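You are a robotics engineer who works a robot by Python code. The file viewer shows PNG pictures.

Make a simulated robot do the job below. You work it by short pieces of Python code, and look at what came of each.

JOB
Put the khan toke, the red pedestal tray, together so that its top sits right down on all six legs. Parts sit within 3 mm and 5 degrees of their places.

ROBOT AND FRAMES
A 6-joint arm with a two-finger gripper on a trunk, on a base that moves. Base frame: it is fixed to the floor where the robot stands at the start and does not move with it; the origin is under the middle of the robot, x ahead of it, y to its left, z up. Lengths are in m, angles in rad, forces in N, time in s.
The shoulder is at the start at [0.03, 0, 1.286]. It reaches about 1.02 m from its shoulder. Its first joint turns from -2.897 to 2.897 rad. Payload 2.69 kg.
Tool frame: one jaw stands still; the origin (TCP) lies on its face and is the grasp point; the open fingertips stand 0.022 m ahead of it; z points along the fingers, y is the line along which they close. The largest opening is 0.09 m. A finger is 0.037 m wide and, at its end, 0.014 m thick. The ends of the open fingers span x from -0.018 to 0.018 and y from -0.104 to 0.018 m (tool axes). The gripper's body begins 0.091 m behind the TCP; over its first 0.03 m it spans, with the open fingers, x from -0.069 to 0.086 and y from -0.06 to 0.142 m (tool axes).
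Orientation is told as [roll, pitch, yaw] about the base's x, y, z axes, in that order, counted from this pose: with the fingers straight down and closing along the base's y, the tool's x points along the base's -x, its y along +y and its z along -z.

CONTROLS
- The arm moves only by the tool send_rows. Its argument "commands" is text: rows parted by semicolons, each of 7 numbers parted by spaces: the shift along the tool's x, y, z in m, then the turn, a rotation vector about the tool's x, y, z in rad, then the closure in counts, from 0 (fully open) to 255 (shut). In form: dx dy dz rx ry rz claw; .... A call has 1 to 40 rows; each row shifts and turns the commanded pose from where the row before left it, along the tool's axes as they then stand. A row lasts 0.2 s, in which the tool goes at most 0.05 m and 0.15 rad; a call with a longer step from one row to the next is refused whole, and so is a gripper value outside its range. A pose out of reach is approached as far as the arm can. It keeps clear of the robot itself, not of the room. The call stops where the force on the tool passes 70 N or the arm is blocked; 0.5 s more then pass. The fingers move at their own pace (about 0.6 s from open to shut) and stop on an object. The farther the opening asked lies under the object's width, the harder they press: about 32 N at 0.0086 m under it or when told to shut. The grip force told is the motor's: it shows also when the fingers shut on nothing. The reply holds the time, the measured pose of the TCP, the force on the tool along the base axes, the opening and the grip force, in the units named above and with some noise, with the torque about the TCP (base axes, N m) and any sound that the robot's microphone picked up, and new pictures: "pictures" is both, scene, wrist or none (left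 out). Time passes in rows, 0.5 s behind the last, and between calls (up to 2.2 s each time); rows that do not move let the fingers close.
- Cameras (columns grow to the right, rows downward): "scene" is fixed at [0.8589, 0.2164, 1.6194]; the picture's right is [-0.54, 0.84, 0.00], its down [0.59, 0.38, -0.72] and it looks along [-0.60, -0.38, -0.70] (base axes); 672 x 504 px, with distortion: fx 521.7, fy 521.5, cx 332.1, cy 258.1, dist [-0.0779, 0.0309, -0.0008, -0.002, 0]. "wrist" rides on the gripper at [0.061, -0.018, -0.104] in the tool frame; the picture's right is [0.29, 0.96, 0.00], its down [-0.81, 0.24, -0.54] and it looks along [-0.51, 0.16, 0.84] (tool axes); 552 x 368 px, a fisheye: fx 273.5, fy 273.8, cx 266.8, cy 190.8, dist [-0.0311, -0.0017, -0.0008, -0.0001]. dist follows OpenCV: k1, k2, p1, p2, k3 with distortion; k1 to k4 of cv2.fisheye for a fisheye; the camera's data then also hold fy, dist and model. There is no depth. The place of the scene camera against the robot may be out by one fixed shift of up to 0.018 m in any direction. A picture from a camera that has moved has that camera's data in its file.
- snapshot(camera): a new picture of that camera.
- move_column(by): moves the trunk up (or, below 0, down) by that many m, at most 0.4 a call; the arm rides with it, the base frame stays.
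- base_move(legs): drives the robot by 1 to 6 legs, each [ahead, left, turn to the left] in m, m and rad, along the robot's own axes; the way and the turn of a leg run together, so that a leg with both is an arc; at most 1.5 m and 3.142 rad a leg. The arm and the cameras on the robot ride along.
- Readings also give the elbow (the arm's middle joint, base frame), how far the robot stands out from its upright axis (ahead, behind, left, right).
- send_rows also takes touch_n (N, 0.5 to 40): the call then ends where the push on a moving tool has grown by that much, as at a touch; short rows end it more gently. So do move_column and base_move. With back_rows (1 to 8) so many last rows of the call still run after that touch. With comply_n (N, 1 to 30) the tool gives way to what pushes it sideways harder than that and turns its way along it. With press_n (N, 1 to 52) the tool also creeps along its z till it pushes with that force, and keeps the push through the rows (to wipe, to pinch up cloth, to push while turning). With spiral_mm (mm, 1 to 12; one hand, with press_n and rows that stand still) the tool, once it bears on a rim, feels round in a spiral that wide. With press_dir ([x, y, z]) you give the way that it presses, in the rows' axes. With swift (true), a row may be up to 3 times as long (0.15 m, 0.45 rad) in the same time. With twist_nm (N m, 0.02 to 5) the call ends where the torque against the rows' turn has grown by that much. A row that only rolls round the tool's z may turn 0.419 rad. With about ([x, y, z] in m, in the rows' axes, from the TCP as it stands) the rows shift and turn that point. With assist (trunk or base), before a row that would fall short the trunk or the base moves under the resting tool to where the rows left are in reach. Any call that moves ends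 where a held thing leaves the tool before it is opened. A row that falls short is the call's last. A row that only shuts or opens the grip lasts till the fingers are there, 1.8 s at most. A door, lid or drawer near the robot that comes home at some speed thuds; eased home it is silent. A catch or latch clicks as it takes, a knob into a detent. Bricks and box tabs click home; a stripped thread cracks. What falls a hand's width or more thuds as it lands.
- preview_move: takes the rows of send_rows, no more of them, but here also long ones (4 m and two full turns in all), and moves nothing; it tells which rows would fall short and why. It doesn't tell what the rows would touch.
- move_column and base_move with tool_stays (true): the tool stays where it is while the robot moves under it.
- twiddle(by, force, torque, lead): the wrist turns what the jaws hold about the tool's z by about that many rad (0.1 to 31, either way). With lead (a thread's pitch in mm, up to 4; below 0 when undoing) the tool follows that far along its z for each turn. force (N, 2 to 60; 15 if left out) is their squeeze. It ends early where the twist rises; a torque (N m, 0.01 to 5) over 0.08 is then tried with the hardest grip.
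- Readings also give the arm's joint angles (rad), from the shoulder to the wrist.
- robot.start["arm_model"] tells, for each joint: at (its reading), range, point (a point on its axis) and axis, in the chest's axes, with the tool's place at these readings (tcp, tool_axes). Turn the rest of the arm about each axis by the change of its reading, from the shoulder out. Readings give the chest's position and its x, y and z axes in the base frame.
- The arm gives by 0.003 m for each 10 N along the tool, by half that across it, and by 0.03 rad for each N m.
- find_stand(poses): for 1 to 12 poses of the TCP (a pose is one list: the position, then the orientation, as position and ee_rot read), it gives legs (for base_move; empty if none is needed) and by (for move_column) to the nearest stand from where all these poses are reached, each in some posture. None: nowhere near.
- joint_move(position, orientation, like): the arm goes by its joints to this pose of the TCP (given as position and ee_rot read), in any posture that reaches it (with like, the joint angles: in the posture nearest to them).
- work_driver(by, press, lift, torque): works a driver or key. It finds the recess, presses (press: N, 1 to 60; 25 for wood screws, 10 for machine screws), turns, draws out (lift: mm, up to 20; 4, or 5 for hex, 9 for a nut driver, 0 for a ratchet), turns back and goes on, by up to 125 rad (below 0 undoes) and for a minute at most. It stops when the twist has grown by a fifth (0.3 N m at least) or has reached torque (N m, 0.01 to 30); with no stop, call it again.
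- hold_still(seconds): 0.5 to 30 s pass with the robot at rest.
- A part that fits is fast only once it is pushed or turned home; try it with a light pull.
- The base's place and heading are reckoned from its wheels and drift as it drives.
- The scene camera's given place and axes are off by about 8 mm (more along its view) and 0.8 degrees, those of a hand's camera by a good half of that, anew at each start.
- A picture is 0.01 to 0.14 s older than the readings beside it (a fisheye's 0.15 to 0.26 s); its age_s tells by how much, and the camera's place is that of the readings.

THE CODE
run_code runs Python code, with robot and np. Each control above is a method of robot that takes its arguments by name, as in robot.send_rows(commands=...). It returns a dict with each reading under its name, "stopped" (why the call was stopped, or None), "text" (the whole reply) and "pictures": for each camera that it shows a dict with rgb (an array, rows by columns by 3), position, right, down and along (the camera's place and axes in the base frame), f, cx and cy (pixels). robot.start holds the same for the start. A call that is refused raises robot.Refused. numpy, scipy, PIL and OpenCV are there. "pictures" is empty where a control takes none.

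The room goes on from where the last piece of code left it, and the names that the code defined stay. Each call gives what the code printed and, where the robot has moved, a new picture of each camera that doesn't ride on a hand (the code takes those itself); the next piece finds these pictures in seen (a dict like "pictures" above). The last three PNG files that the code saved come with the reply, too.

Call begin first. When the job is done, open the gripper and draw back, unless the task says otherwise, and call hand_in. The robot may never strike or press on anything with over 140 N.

Request:
begin()

```text
The code runs in /workdir/runs/start0.
t: 0.0
position: [0.1099, -0.452, 1.1063]
ee_rot: [-0.001, 0.0, 0.0]
wrist_force: [-0.1, -0.5, -0.2]
moment: [0.01, 0.03, -0.03]
opening: 0.0899
finger_force: 0.0
joint angles: [1.395, 0.456, 0.0, 2.091, 0.0, 0.593, -1.395]
elbow: [0.0706, -0.2102, 1.6329]
trunk travel left (down, up): [-0.355, 0.185]
robot x, y, heading: [0.0008, 0.0019, -0.004]
stands out: [0.27, 0.27, 0.27, 0.56]
chest position: [0.0013, -0.0031, 1.2844]
chest axes: [[1.0, 0.0, -0.0008], [0.0, 1.0, 0.0024], [0.0008, -0.0024, 1.0]]
at 0 s; pictures: scene
```

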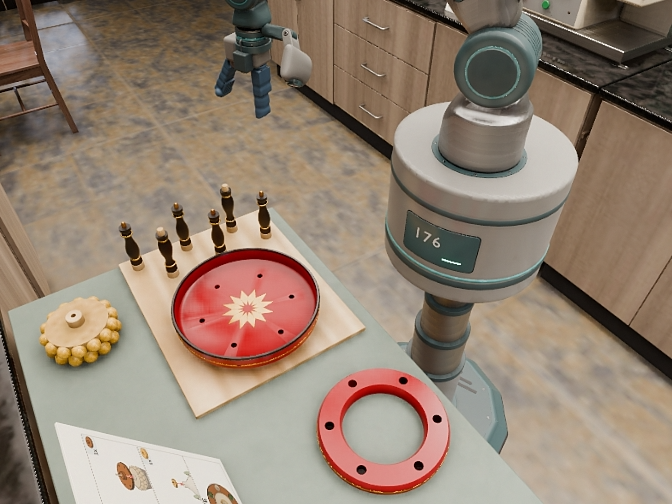

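```python
import json
from PIL import Image
s=robot.start
for k,v in s.items():
    if k!='pictures': print(k, v)
for k,v in s['pictures'].items():
    print(k,{a:b for a,b in v.items() if a!='rgb'})
r=robot.snapshot(camera='wrist')
print(r.keys())
for k,v in r['pictures'].items():
    print(k,{a:b for a,b in v.items() if a!='rgb'})
Image.fromarray(r['pictures']['wrist']['rgb']).resize((1104,736),Image.LANCZOS).save('w.png')
Image.fromarray(s['pictures']['scene']['rgb']).resize((1344,1008),Image.LANCZOS).save('s.png')
```

```text
stopped None
text t: 0.0
position: [0.1099, -0.452, 1.1063]
ee_rot: [-0.001, 0.0, 0.0]
wrist_force: [-0.1, -0.5, -0.2]
moment: [0.01, 0.03, -0.03]
opening: 0.0899
finger_force: 0.0
joint angles: [1.395, 0.456, 0.0, 2.091, 0.0, 0.593, -1.395]
elbow: [0.0706, -0.2102, 1.6329]
trunk travel left (down, up): [-0.355, 0.185]
robot x, y, heading: [0.0008, 0.0019, -0.004]
stands out: [0.27, 0.27, 0.27, 0.56]
chest position: [0.0013, -0.0031, 1.2844]
chest axes: [[1.0, 0.0, -0.0008], [0.0, 1.0, 0.0024], [0.0008, -0.0024, 1.0]]
t 0.0
position [0.1099, -0.452, 1.1063]
ee_rot [-0.001, 0.0, 0.0]
wrist_force [-0.1, -0.5, -0.2]
moment [0.01, 0.03, -0.03]
opening 0.0899
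finger_force 0.0
joint angles [1.395, 0.456, 0.0, 2.091, 0.0, 0.593, -1.395]
elbow [0.0706, -0.2102, 1.6329]
trunk travel left (down, up) [-0.355, 0.185]
robot x, y, heading [0.0008, 0.0019, -0.004]
stands out [0.27, 0.27, 0.27, 0.56]
chest position [0.0013, -0.0031, 1.2844]
chest axes [[1.0, 0.0, -0.0008], [0.0, 1.0, 0.0024], [0.0008, -0.0024, 1.0]]
arm_model {'at': [1.39399, 0.45623, 0.0, 2.09021, -0.00052, 0.59359, -1.39365], 'range': [[-2.86234, 2.86234], [-1.46608, 2.05949], [0.0, 0.0], [0.03491, 2.56563], [-2.86234, 2.86234], [-2.00713, 2.00713], [-3.00197, 3.00197]], 'point': [[0.0291, 0.0026, -0.1724], [0.0289, 0.0031, 0.0007], [0.0383, -0.0495, 0.1101], [0.0663, -0.207, 0.3479], [0.084, -0.3055, 0.2711], [0.1092, -0.4465, 0.0607], [0.1093, -0.4468, -0.0093]], 'axis': [[0.0008, -0.0024, -1.0], [0.9844, 0.1759, 0.0004], [0.0, 0.0, 0.0], [0.9844, 0.1759, 0.0004], [0.0993, -0.5539, -0.8267], [0.9843, 0.1763, 0.0001], [0.0008, -0.0039, -1.0]], 'slides': [False, False, False, False, False, False, False], 'tcp': [0.1094, -0.4474, -0.1773], 'tool_axes': [[-1.0, -0.0001, -0.0008], [-0.0001, 1.0, -0.0039], [0.0008, -0.0039, -1.0]]}
scene {'position': array([0.8589, 0.2164, 1.6194]), 'right': array([-0.5375,  0.8433,  0.    ]), 'down': array([ 0.5886,  0.3751, -0.7161]), 'along': array([-0.6039, -0.3849, -0.698 ]), 'f': 521.7, 'cx': 332.1, 'cy': 258.1, 'fy': 521.5, 'dist': array([-0.0779,  0.0309, -0.0008, -0.002 ,  0.    ]), 'model': 'radial', 'age_s': 0.123}
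wrist {'position': array([ 0.05  , -0.4725,  1.2082]), 'right': array([-0.2886,  0.9575,  0.0023]), 'down': array([0.8096, 0.2428, 0.5345]), 'along': array([ 0.5112,  0.1561, -0.8452]), 'f': 273.5, 'cx': 266.8, 'cy': 190.8, 'fy': 273.8, 'dist': array([-0.0311, -0.0017, -0.0008, -0.0001]), 'model': 'fisheye', 'age_s': 0.202}
dict_keys(['stopped', 'text', 'taken', 'pictures'])
wrist {'position': array([ 0.05  , -0.4725,  1.2082]), 'right': array([-0.2886,  0.9575,  0.0023]), 'down': array([0.8096, 0.2428, 0.5345]), 'along': array([ 0.5112,  0.1561, -0.8452]), 'f': 273.5, 'cx': 266.8, 'cy': 190.8, 'fy': 273.8, 'dist': array([-0.0311, -0.0017, -0.0008, -0.0001]), 'model': 'fisheye', 'age_s': 0.202}
at 0 s; pictures: w.png, s.png
```

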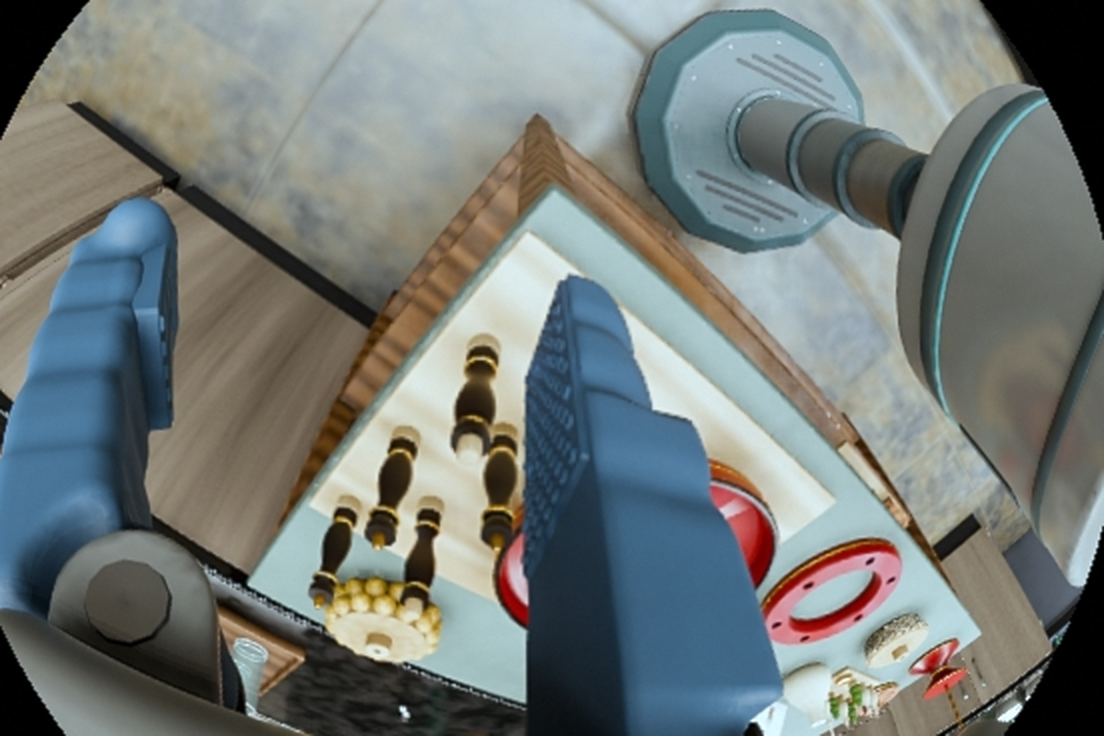

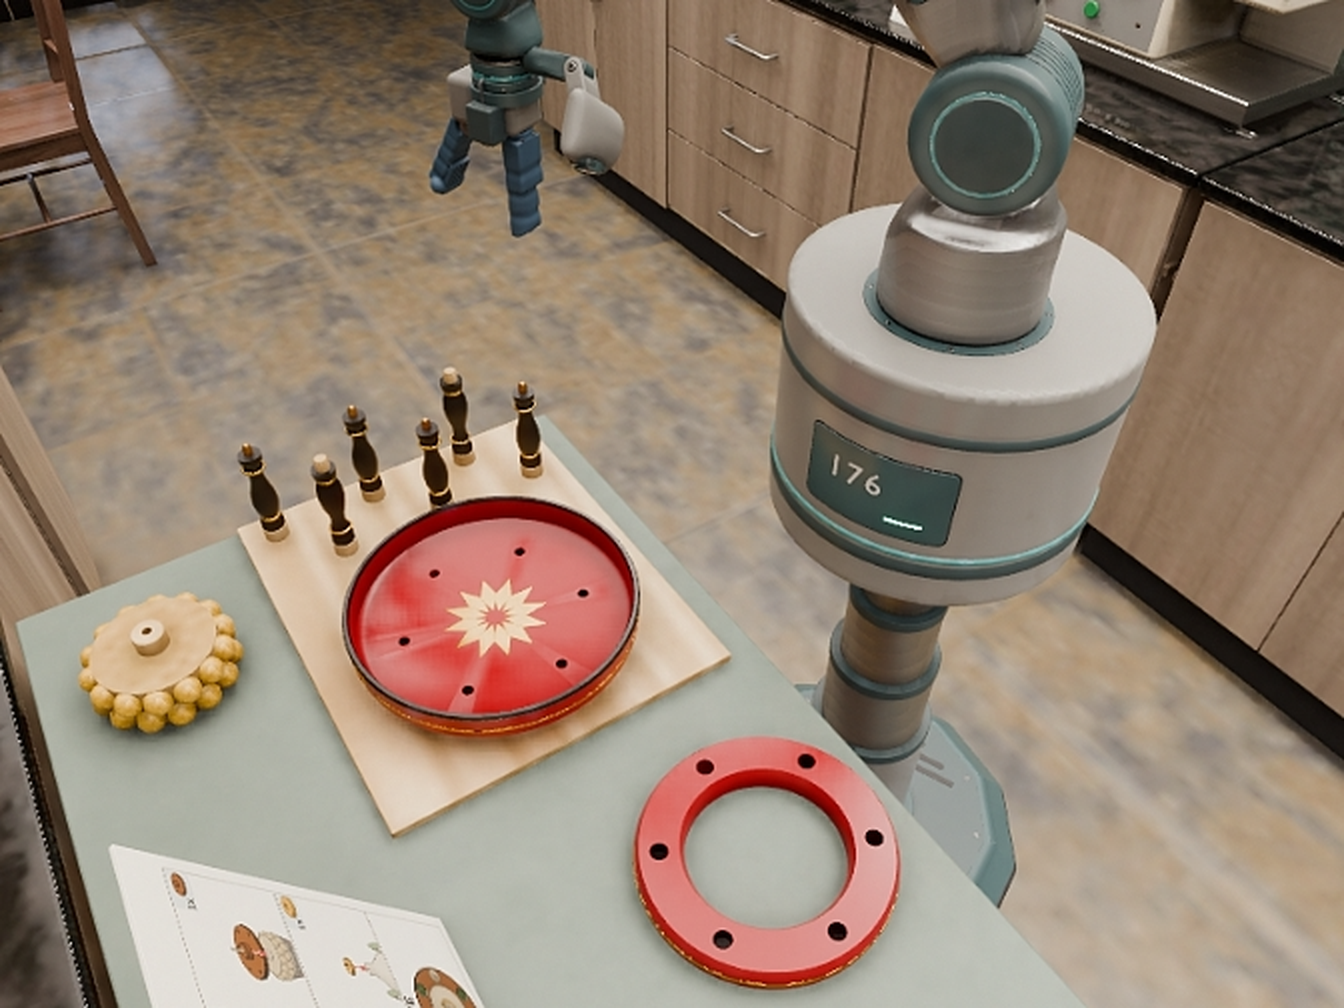

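```python
import cv2
def crop(img,box,scale,name):
    im=Image.fromarray(img).crop(box)
    im=im.resize((int(im.width*scale),int(im.height*scale)),Image.BICUBIC)
    im.save(name)
S0=s['pictures']['scene']
crop(S0['rgb'],(100,170,300,300),6,'a.png')
crop(S0['rgb'],(30,400,260,504),5,'b.png')
crop(S0['rgb'],(150,230,470,504),3.5,'c.png')
```

```text
at 0 s; pictures: a.png, b.png, c.png
```

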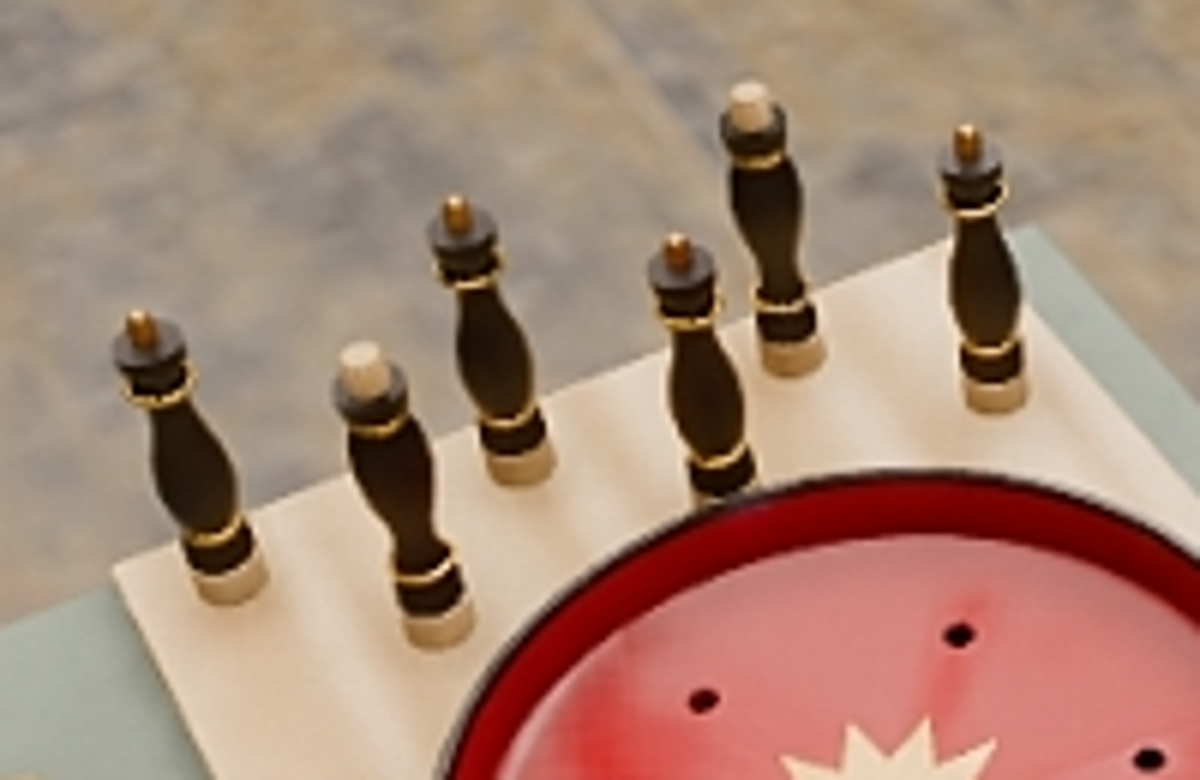

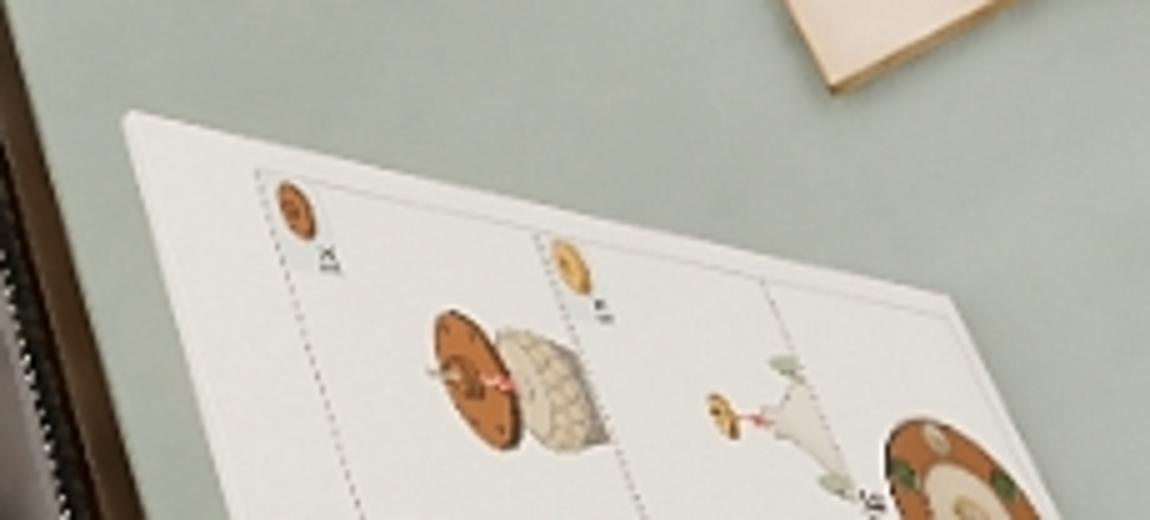

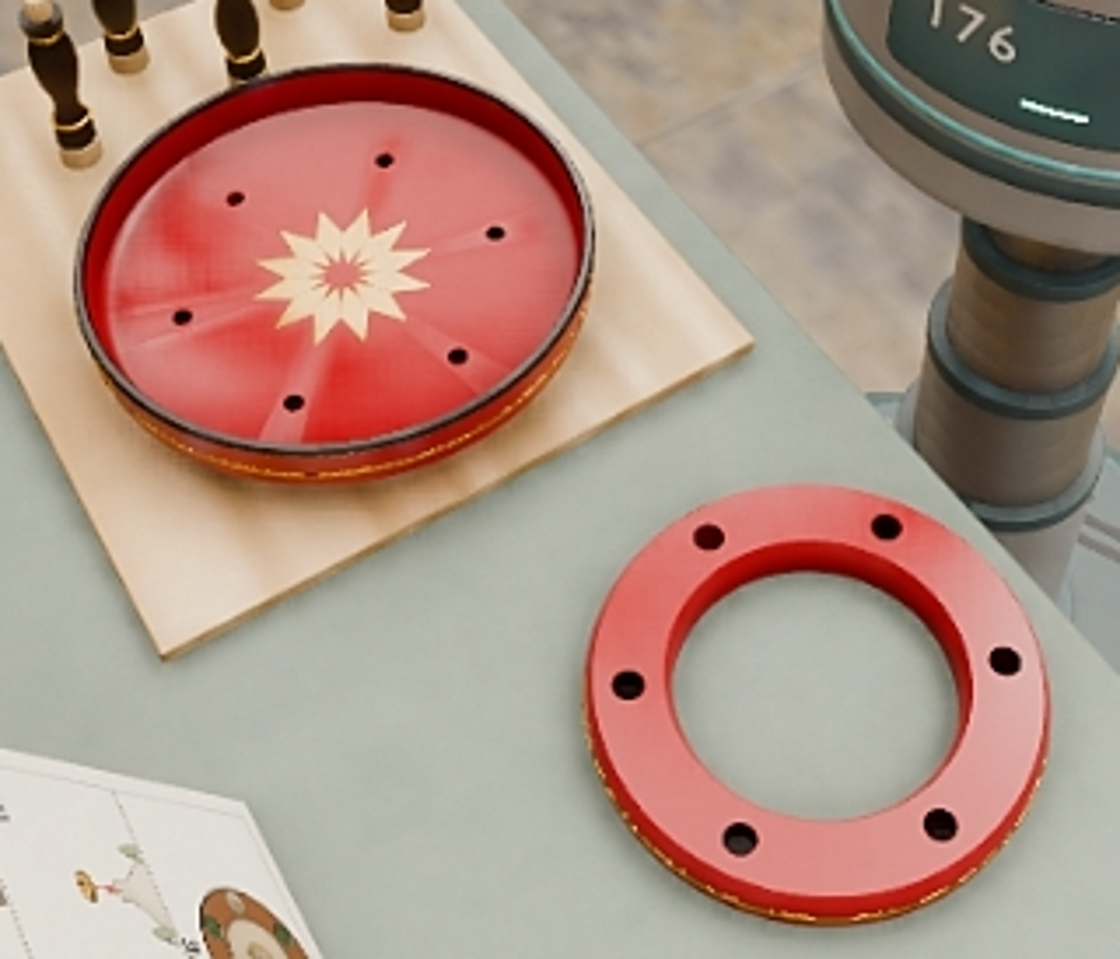

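```python
from scipy.spatial.transform import Rotation as Rot
from scipy.optimize import least_squares
R0=np.diag([-1.,1,-1])
def eul2R(e): return Rot.from_euler('xyz',e).as_matrix()@R0
def R2eul(R): return Rot.from_matrix(R@R0).as_euler('xyz')
def camR(c): 
    M=np.array([c['right'],c['down'],c['along']]).T
    u,_,vt=np.linalg.svd(M); return u@vt
def proj_c(c,Pc):
    Pc=np.atleast_2d(Pc); d=c['dist']
    if c['model']=='fisheye':
        r=np.hypot(Pc[:,0],Pc[:,1]); th=np.arctan2(r,Pc[:,2])
        thd=th*(1+d[0]*th**2+d[1]*th**4+d[2]*th**6+d[3]*th**8)
        sc=thd/np.maximum(r,1e-12)
        return np.stack([c['f']*Pc[:,0]*sc+c['cx'],c['fy']*Pc[:,1]*sc+c['cy']],1)
    x=Pc[:,0]/Pc[:,2];y=Pc[:,1]/Pc[:,2];r2=x*x+y*y
    k=1+d[0]*r2+d[1]*r2**2+d[4]*r2**3
    xd=x*k+2*d[2]*x*y+d[3]*(r2+2*x*x); yd=y*k+d[2]*(r2+2*y*y)+2*d[3]*x*y
    return np.stack([c['f']*xd+c['cx'],c['fy']*yd+c['cy']],1)
def proj(c,P):
    return proj_c(c,(np.atleast_2d(P)-c['position'])@camR(c))
def ray_c(c,uv):
    uv=np.atleast_2d(np.array(uv,float)); d=c['dist']
    x=(uv[:,0]-c['cx'])/c['f']; y=(uv[:,1]-c['cy'])/c['fy']
    if c['model']=='fisheye':
        thd=np.hypot(x,y); th=thd.copy()
        for _ in range(20): th=thd/(1+d[0]*th**2+d[1]*th**4+d[2]*th**6+d[3]*th**8)
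        sc=np.sin(th)/np.maximum(thd,1e-12)
        return np.stack([x*sc,y*sc,np.cos(th)],1)
    K=np.array([[c['f'],0,c['cx']],[0,c['fy'],c['cy']],[0,0,1]])
    p=cv2.undistortPoints(uv.reshape(-1,1,2),K,np.array(d)).reshape(-1,2)
    v=np.c_[p,np.ones(len(p))]; return v/np.linalg.norm(v,axis=1)[:,None]
def ray(c,uv): return ray_c(c,uv)@camR(c).T
def onz(c,uv,z):
    v=ray(c,uv); t=(z-c['position'][2])/v[:,2]; return c['position']+v*t[:,None]
def tri(obs):
    A=np.zeros((3,3));b=np.zeros(3)
    for c,uv in obs:
        v=ray(c,uv)[0]; M=np.eye(3)-np.outer(v,v); A+=M; b+=M@c['position']
    P=np.linalg.solve(A,b)
    return P,[np.round(proj(c,P)[0]-np.array(uv),1) for c,uv in obs]
np.set_printoptions(precision=4,suppress=True,linewidth=150)
W0=r['pictures']['wrist']
print('table corner',tri([(S0,(271.5,207.5)),(W0,(276.5,92))]))
print('table corner2',tri([(S0,(8.5,311)),(W0,(123.5,293))]))
print('board corner',tri([(S0,(365,328.5)),(W0,(417.5,250))]))
print('board corner',tri([(S0,(119,264.5)),(W0,(154,254))]))
print('leg top',tri([(S0,(224.7,185.5)),(W0,(234,225))]))
print('leg top',tri([(S0,(160,229)),(W0,(206,305))]))
print('leg top',tri([(S0,(123,222.5)),(W0,(159,302))]))
print('leg top',tri([(S0,(175.5,203.5)),(W0,(189,272))]))
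print('leg top',tri([(S0,(212.5,210)),(W0,(249,273))]))
```

```text
table corner (array([ 0.1159, -0.4339,  0.8367]), [array([-1.8,  0.1]), array([ 2.9, -1.1])])
table corner2 (array([ 0.6591, -0.6634,  0.8518]), [array([-1.3, -0.9]), array([ 0.9, -0.5])])
board corner (array([ 0.3178, -0.0557,  0.849 ]), [array([ 0., -0.]), array([-0.,  0.])])
board corner (array([ 0.4569, -0.5718,  0.861 ]), [array([-2.3, -1.3]), array([ 2.3, -1.2])])
leg top (array([ 0.2403, -0.4477,  0.9754]), [array([-2.3, -0.6]), array([ 4. , -1.7])])
leg top (array([ 0.4111, -0.4573,  0.9769]), [array([-1.4, -0.7]), array([ 1.6, -0.8])])
leg top (array([ 0.4361, -0.5318,  0.9777]), [array([-1.3, -0.9]), array([ 1.5, -0.8])])
leg top (array([ 0.3388, -0.4893,  0.9766]), [array([-1.7, -0.9]), array([ 2.3, -1.2])])
leg top (array([ 0.3147, -0.4128,  0.9757]), [array([-1.8, -0.5]), array([ 2.5, -1.1])])
at 0 s; pictures: none, as the robot has not moved
```

```python
ringh=np.array([(709,537),(886,527),(1005,661),(941,824),(740,839),(628,685)])/3.5+np.array([150,230])-0.5+0.5/3.5
trayh=np.array([(235,198),(384,160),(495,233),(458,356),(294,402),(182,317)])/3.5+np.array([150,230])-0.5+0.5/3.5
for nm,h,z in(('ring',ringh,0.87),('tray',trayh,0.875)):
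    P=onz(S0,h,z);c=P.mean(0);print(nm,c,np.linalg.norm(P-c,axis=1),np.degrees(np.arctan2(*(P-c)[:,[1,0]].T)))
print(onz(S0,[(318,426),(450,426),(384,368)],0.87))
print(onz(S0,[(171.5,307),(320,297)],0.905))
print(onz(S0,[(81,330),(55,423),(220,459),(532,503)],0.85))

LOG=[]
class St: pass
st=St()
st.r=robot.start
def upd(r):
    if 'position' in r: st.r=r
    return r
def pose(r=None):
    r=r or st.r
    return np.array(r['position']),eul2R(r['ee_rot'])
def brief(r):
    print('t',r['t'],'pos',r['position'],'rot',r['ee_rot'],'F',r['wrist_force'],'M',r['moment'],'open',r['opening'],r['finger_force'],'stop',r['stopped'])
def rows_to(p0,Ra,p1,Rb,claw,vmax=0.04,wmax=0.12,n=None):
    rv=Rot.from_matrix(Ra.T@Rb).as_rotvec()
    if n is None: n=max(1,int(np.ceil(max(np.linalg.norm(p1-p0)/vmax,np.linalg.norm(rv)/wmax))))
    rows=[];R=Ra.copy();dR=Rot.from_rotvec(rv/n).as_matrix()
    for i in range(n):
        d=R.T@((p1-p0)/n); rows.append(list(d)+list(rv/n)+[claw]); R=R@dR
    return rows
def fmt(rows): return '; '.join(' '.join('%.6f'%v for v in r[:6])+' %d'%round(r[6]) for r in rows)
print(robot.preview_move(commands=fmt(rows_to(*pose(),np.array([0.3,-0.35,1.12]),eul2R([0,0,0]),0))))
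import inspect
print([m for m in dir(robot) if not m.startswith('_')])
```

```text
ring [0.4777 0.0689 0.87  ] [0.0852 0.0849 0.0851 0.085  0.0852 0.0853] [-113.9508 -173.7242  126.0377   66.4638    6.2034  -53.8049]
tray [ 0.4123 -0.2559  0.875 ] [0.0856 0.0855 0.0854 0.0857 0.0852 0.0857] [ -97.364  -157.1149  142.5756   82.8063   22.8316  -37.1789]
[[ 0.5382 -0.0138  0.87  ]
 [ 0.4285  0.1608  0.87  ]
 [ 0.3888  0.0215  0.87  ]]
[[ 0.5026 -0.3534  0.905 ]
 [ 0.3384 -0.1415  0.905 ]]
[[ 0.6098 -0.5009  0.85  ]
 [ 0.7591 -0.3804  0.85  ]
 [ 0.6568 -0.1154  0.85  ]
 [ 0.4672  0.3119  0.85  ]]
{'stopped': None, 'text': 'every row is in reach', 'every row is in reach': '', 'pictures': {}}
['Refused', 'start']
at 0 s; pictures: scene
```

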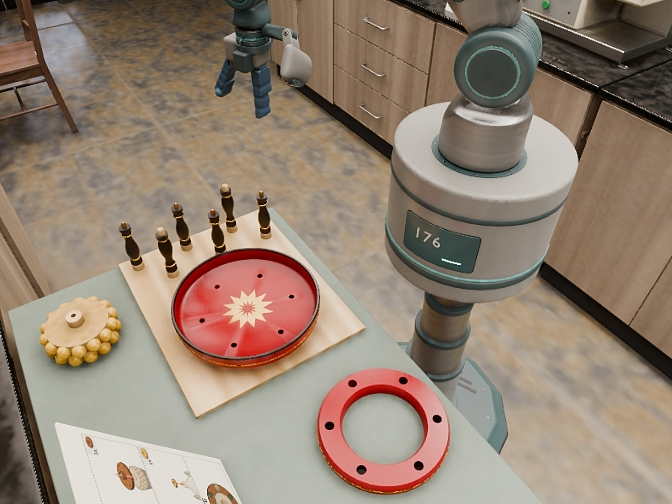

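```python
st.claw=0
VIEWS=[]
def send(rows,**kw):
    out=None
    for i in range(0,len(rows),40):
        out=upd(robot.send_rows(commands=fmt(rows[i:i+40]),**kw))
        if out['stopped']: break
    return out
def goto(p,R=None,claw=None,vmax=0.04,wmax=0.12,quiet=False,**kw):
    p0,Ra=pose()
    if R is None: R=Ra
    R=np.array(R,float)
    if R.shape==(3,): R=eul2R(R)
    if claw is not None: st.claw=claw
    out=send(rows_to(p0,Ra,np.array(p,float),R,st.claw,vmax,wmax),**kw)
    if not quiet: brief(out)
    return out
def view(name=None,scale=2):
    h=upd(robot.hold_still(seconds=0.5))
    c=robot.snapshot(camera='wrist')['pictures']['wrist']
    c['tcp']=np.array(h['position']);c['eul']=np.array(h['ee_rot']);c['q']=h['joint angles'];c['open']=h['opening']
    VIEWS.append(c)
    if name: Image.fromarray(c['rgb']).resize((552*scale,368*scale),Image.BICUBIC).save(name)
    return c
o=goto([0.28,-0.33,1.11],[0,0,0]); print(o['text'])
c=view('v0.png'); print(c['tcp'],c['eul'],c['position'])
o=goto([0.36,-0.12,1.10],[0,0,0])
c=view('v1.png'); print(c['tcp'],c['eul'],c['position'])
o=goto([0.40,0.17,1.06],[0,0,0])
c=view('v2.png'); print(c['tcp'],c['eul'],c['position'])
```

```text
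t 2.5 pos [0.2813, -0.3297, 1.1106] rot [0.001, 0.002, 0.0] F [-0.2, 0.0, -0.5] M [0.01, -0.01, 0.02] open 0.0899 0.0 stop None
t: 2.5
position: [0.2813, -0.3297, 1.1106]
ee_rot: [0.001, 0.002, 0.0]
wrist_force: [-0.2, 0.0, -0.5]
moment: [0.01, -0.01, 0.02]
opening: 0.0899
finger_force: 0.0
joint angles: [0.92, 0.372, 0.0, 2.224, 0.0, 0.546, -0.92]
elbow: [0.1436, -0.1444, 1.6512]
joints allow a turn about the tool's z of: [3.84, -2.094]
trunk travel left (down, up): [-0.355, 0.185]
robot x, y, heading: [0.0008, 0.0019, -0.004]
stands out: [0.366, 0.27, 0.27, 0.437]
chest position: [0.0019, -0.0026, 1.2844]
chest axes: [[1.0, 0.0, -0.0017], [0.0, 1.0, 0.0017], [0.0017, -0.0017, 1.0]]
[ 0.2812 -0.3297  1.1106] [0.001 0.002 0.   ] [ 0.2205 -0.3485  1.2139]
t 4.9 pos [0.3601, -0.1209, 1.0987] rot [-0.001, 0.002, 0.0] F [-0.8, 0.4, -0.4] M [0.02, -0.03, -0.02] open 0.0899 0.1 stop None
[ 0.3601 -0.1211  1.0985] [0.001 0.002 0.   ] [ 0.2989 -0.1407  1.203 ]
t 8.2 pos [0.4005, 0.1672, 1.0603] rot [-0.004, -0.004, 0.001] F [-0.8, -0.2, -0.5] M [0.03, 0.04, -0.03] open 0.0899 0.0 stop None
[0.4005 0.1673 1.0603] [-0.006 -0.002  0.001] [0.3392 0.1515 1.1647]
at 9 s; pictures: scene, v0.png, v1.png, v2.png
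```

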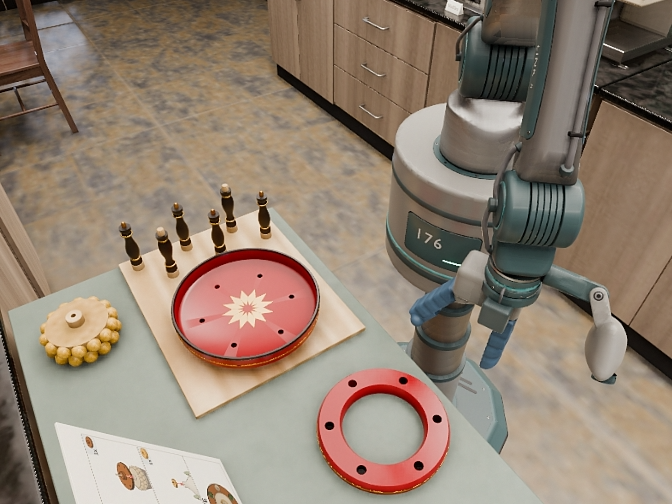

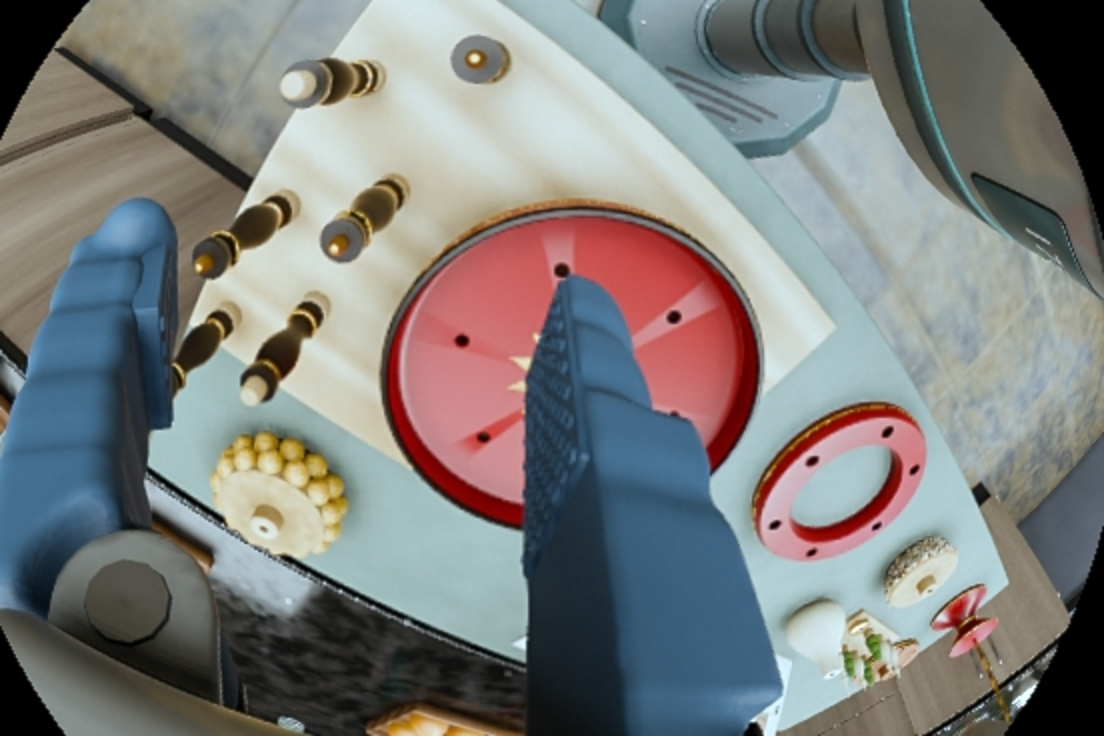

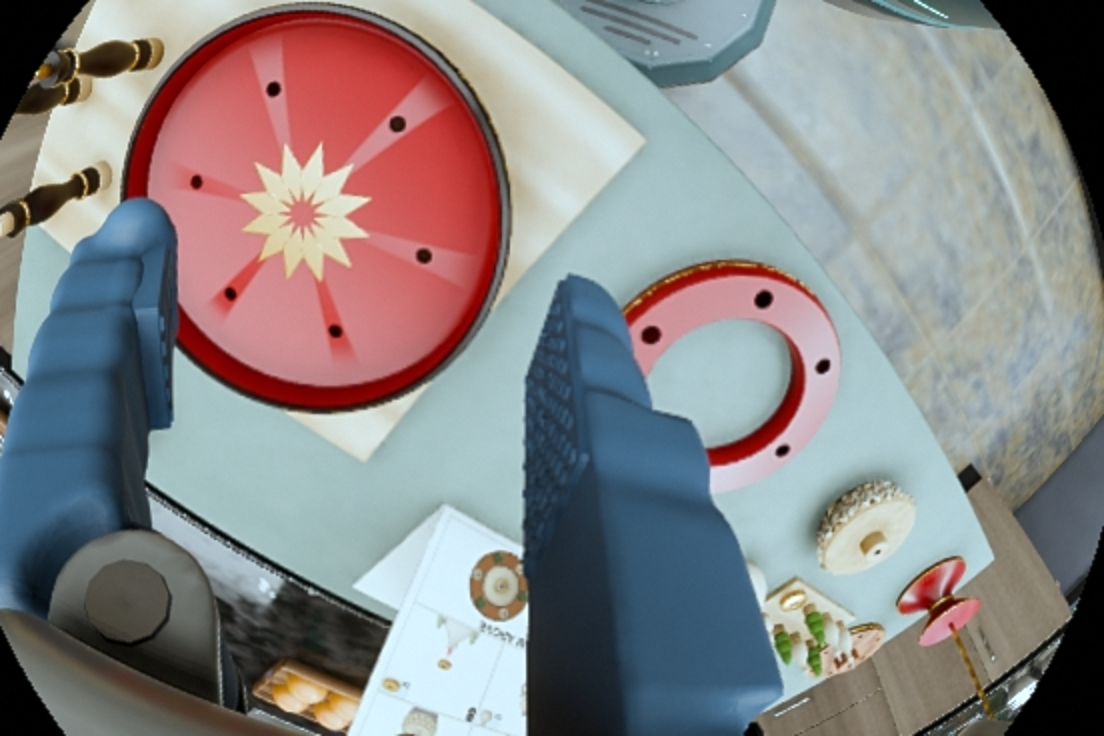

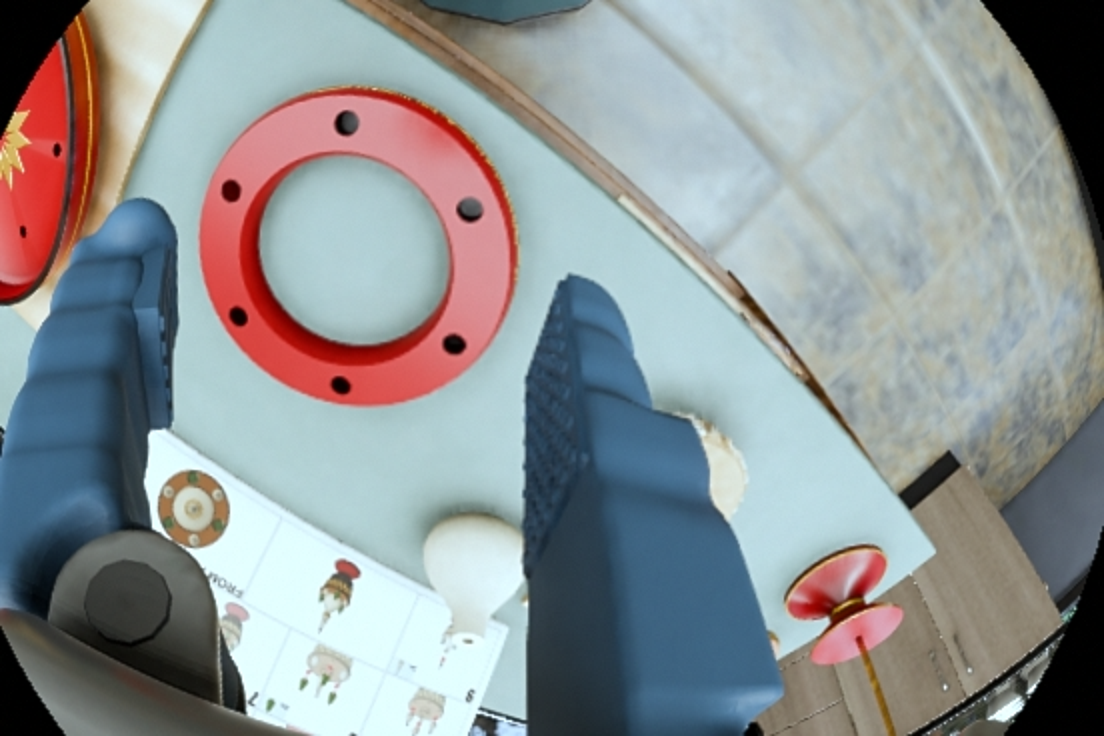

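```python
for i in range(5):
    c=view()
    R=eul2R(c['eul']); print(c['tcp'],c['eul'],c['position'],c['along'],'rel',R.T@(c['position']-c['tcp']),Rot.from_matrix(R.T@camR(c)).as_rotvec())
del VIEWS[-5:]
for c in VIEWS:
    R=eul2R(c['eul']); print('rel',R.T@(c['position']-c['tcp']),Rot.from_matrix(R.T@camR(c)).as_rotvec())
o=goto([0.47,0.13,1.03],[0,0,0.0]); c=view('v0.png')
o=goto([0.42,0.07,1.03],[0,0,0.9]); c=view('v1.png')
Image.fromarray(robot.snapshot(camera='scene')['pictures']['scene']['rgb']).resize((1344,1008),Image.BICUBIC).save('s.png')
```

```text
[0.4005 0.1673 1.0603] [-0.006 -0.002  0.001] [0.3392 0.1515 1.1646] [ 0.5154  0.1504 -0.8437] rel [ 0.0611 -0.0164 -0.1043] [-0.4869 -0.3611  1.243 ]
[0.4005 0.1673 1.0603] [-0.006 -0.002  0.001] [0.3392 0.1515 1.1646] [ 0.5154  0.1504 -0.8437] rel [ 0.0611 -0.0164 -0.1043] [-0.4868 -0.3611  1.243 ]
[0.4005 0.1673 1.0603] [-0.006 -0.002  0.001] [0.3392 0.1515 1.1646] [ 0.5154  0.1504 -0.8437] rel [ 0.0611 -0.0164 -0.1043] [-0.4868 -0.3611  1.243 ]
[0.4005 0.1673 1.0603] [-0.006 -0.002  0.001] [0.3392 0.1515 1.1646] [ 0.5154  0.1504 -0.8437] rel [ 0.0611 -0.0164 -0.1043] [-0.4868 -0.3611  1.243 ]
[0.4005 0.1673 1.0603] [-0.006 -0.002  0.001] [0.3392 0.1515 1.1646] [ 0.5154  0.1504 -0.8437] rel [ 0.0611 -0.0164 -0.1043] [-0.4868 -0.3611  1.243 ]
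rel [ 0.0609 -0.0187 -0.1032] [-0.4858 -0.3612  1.2429]
rel [ 0.0614 -0.0195 -0.1044] [-0.4867 -0.3612  1.241 ]
rel [ 0.0611 -0.0164 -0.1044] [-0.4869 -0.3611  1.243 ]
t 13.2 pos [0.47, 0.1311, 1.0286] rot [0.001, -0.002, 0.0] F [1.1, -1.4, -0.3] M [0.0, 0.0, 0.02] open 0.0899 0.1 stop None
t 15.8 pos [0.4181, 0.0713, 1.0308] rot [0.005, -0.001, 0.9] F [0.0, 0.6, 0.0] M [0.02, -0.01, 0.02] open 0.0899 0.0 stop None
at 16 s; pictures: scene, v0.png, v1.png, s.png
```

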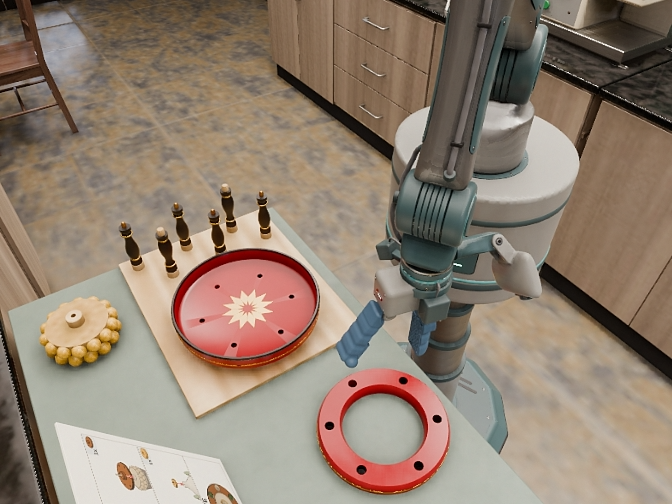

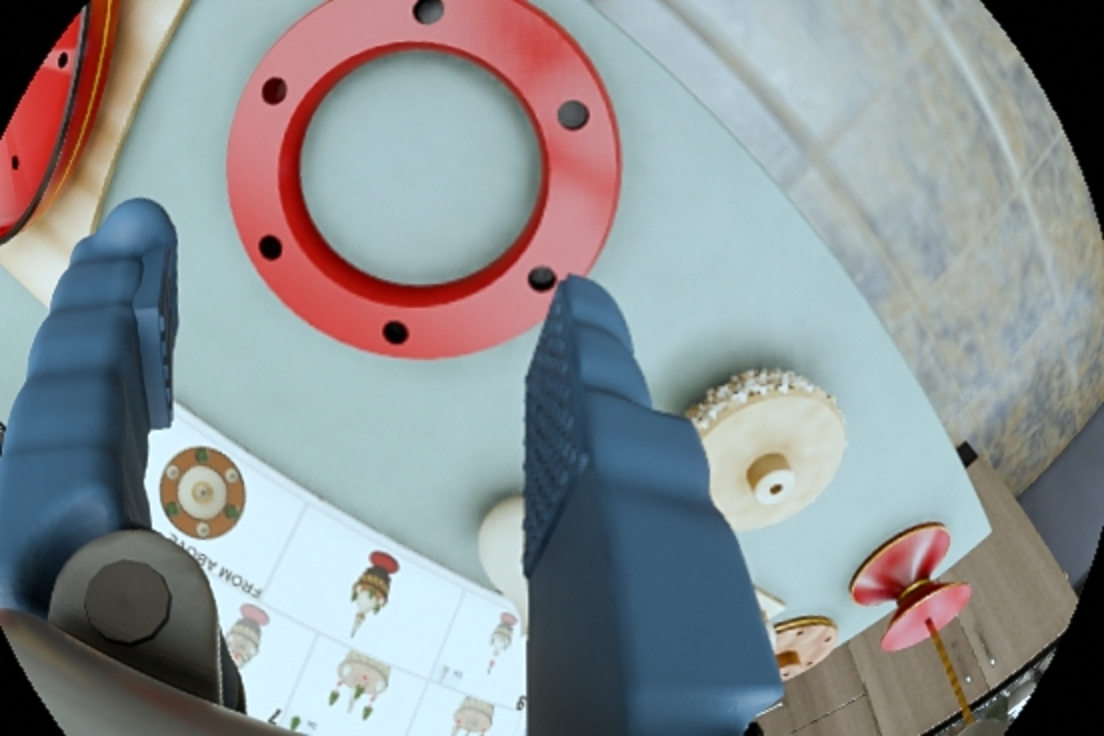

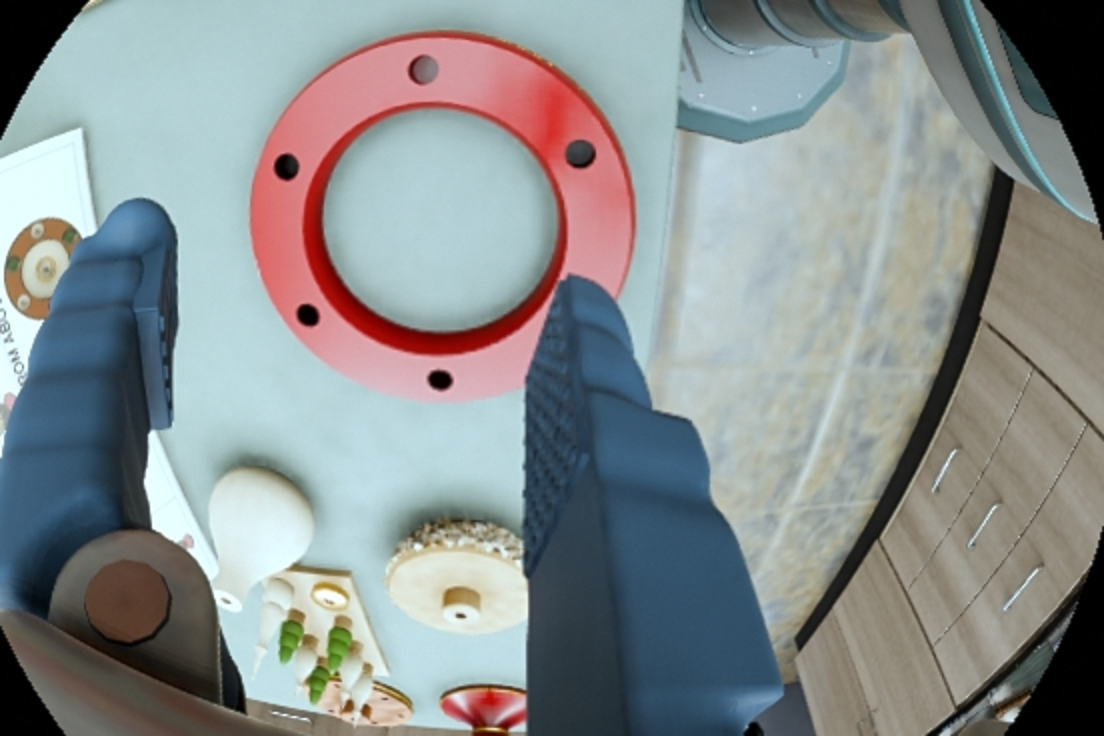

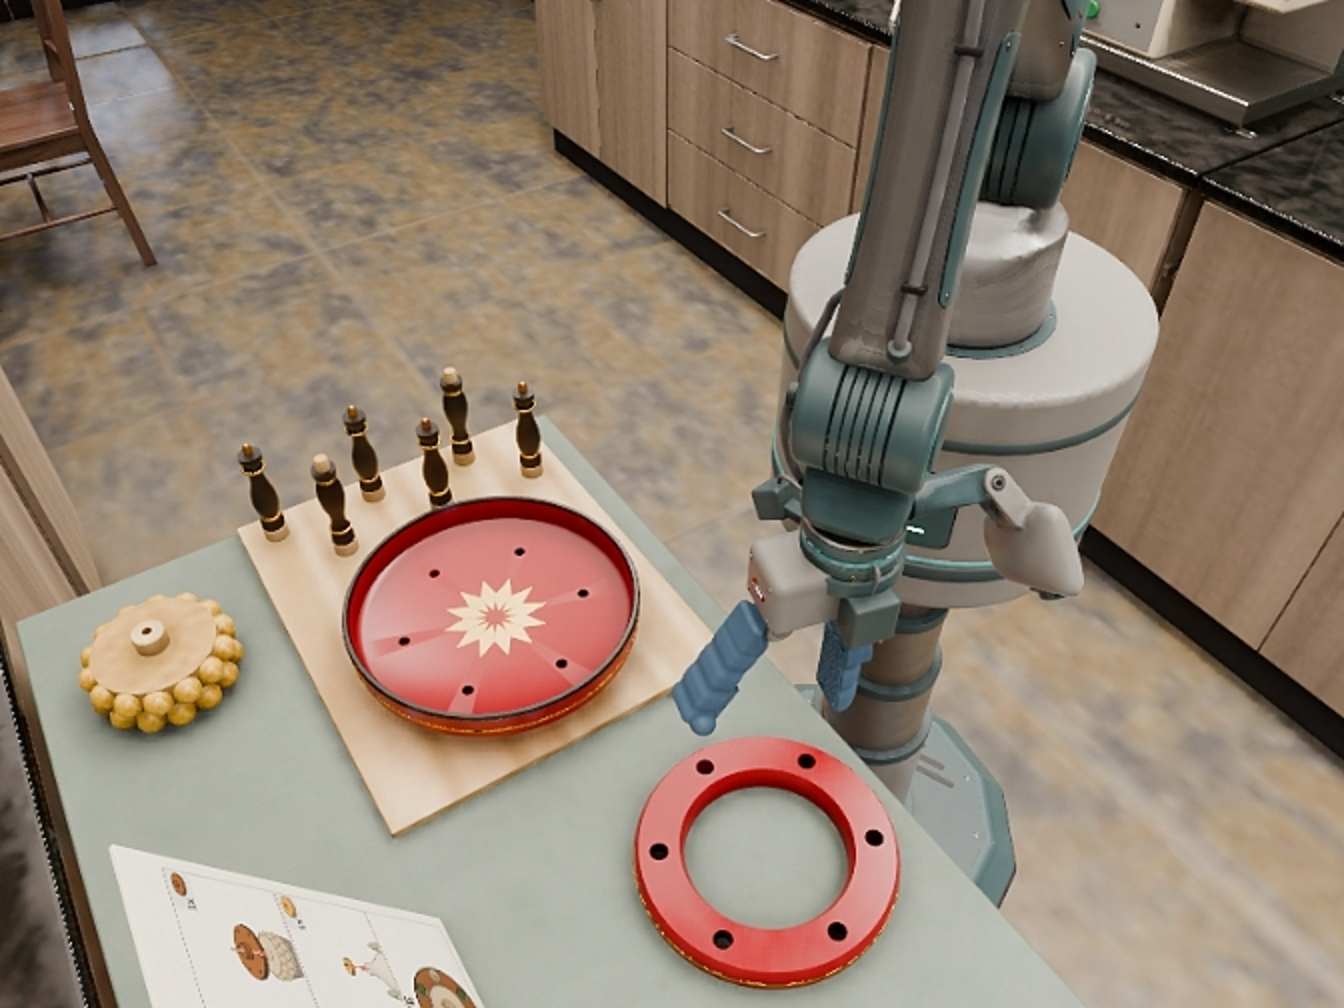

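```python
o=goto([0.45,0.07,1.0],[0,0,-0.9]); c=view('v0.png')
o=goto([0.48,0.03,0.95],[0,0,0.0]); c=view('v1.png')
o=goto([0.47,0.03,0.93],[0,0,0.6]); c=view('v2.png')
```

```text
t 19.8 pos [0.4519, 0.071, 1.0009] rot [-0.002, -0.002, -0.901] F [-0.4, 0.6, -0.5] M [-0.01, 0.0, 0.0] open 0.0899 0.1 stop None
t 22.4 pos [0.4789, 0.0284, 0.9501] rot [0.005, -0.005, -0.003] F [0.1, -0.2, 0.2] M [-0.02, 0.01, 0.02] open 0.0899 0.0 stop None
t 24.5 pos [0.4714, 0.0315, 0.93] rot [-0.004, 0.001, 0.605] F [0.1, 0.7, -0.2] M [0.0, 0.01, 0.01] open 0.0899 0.1 stop None
at 25 s; pictures: scene, v0.png, v1.png, v2.png
```

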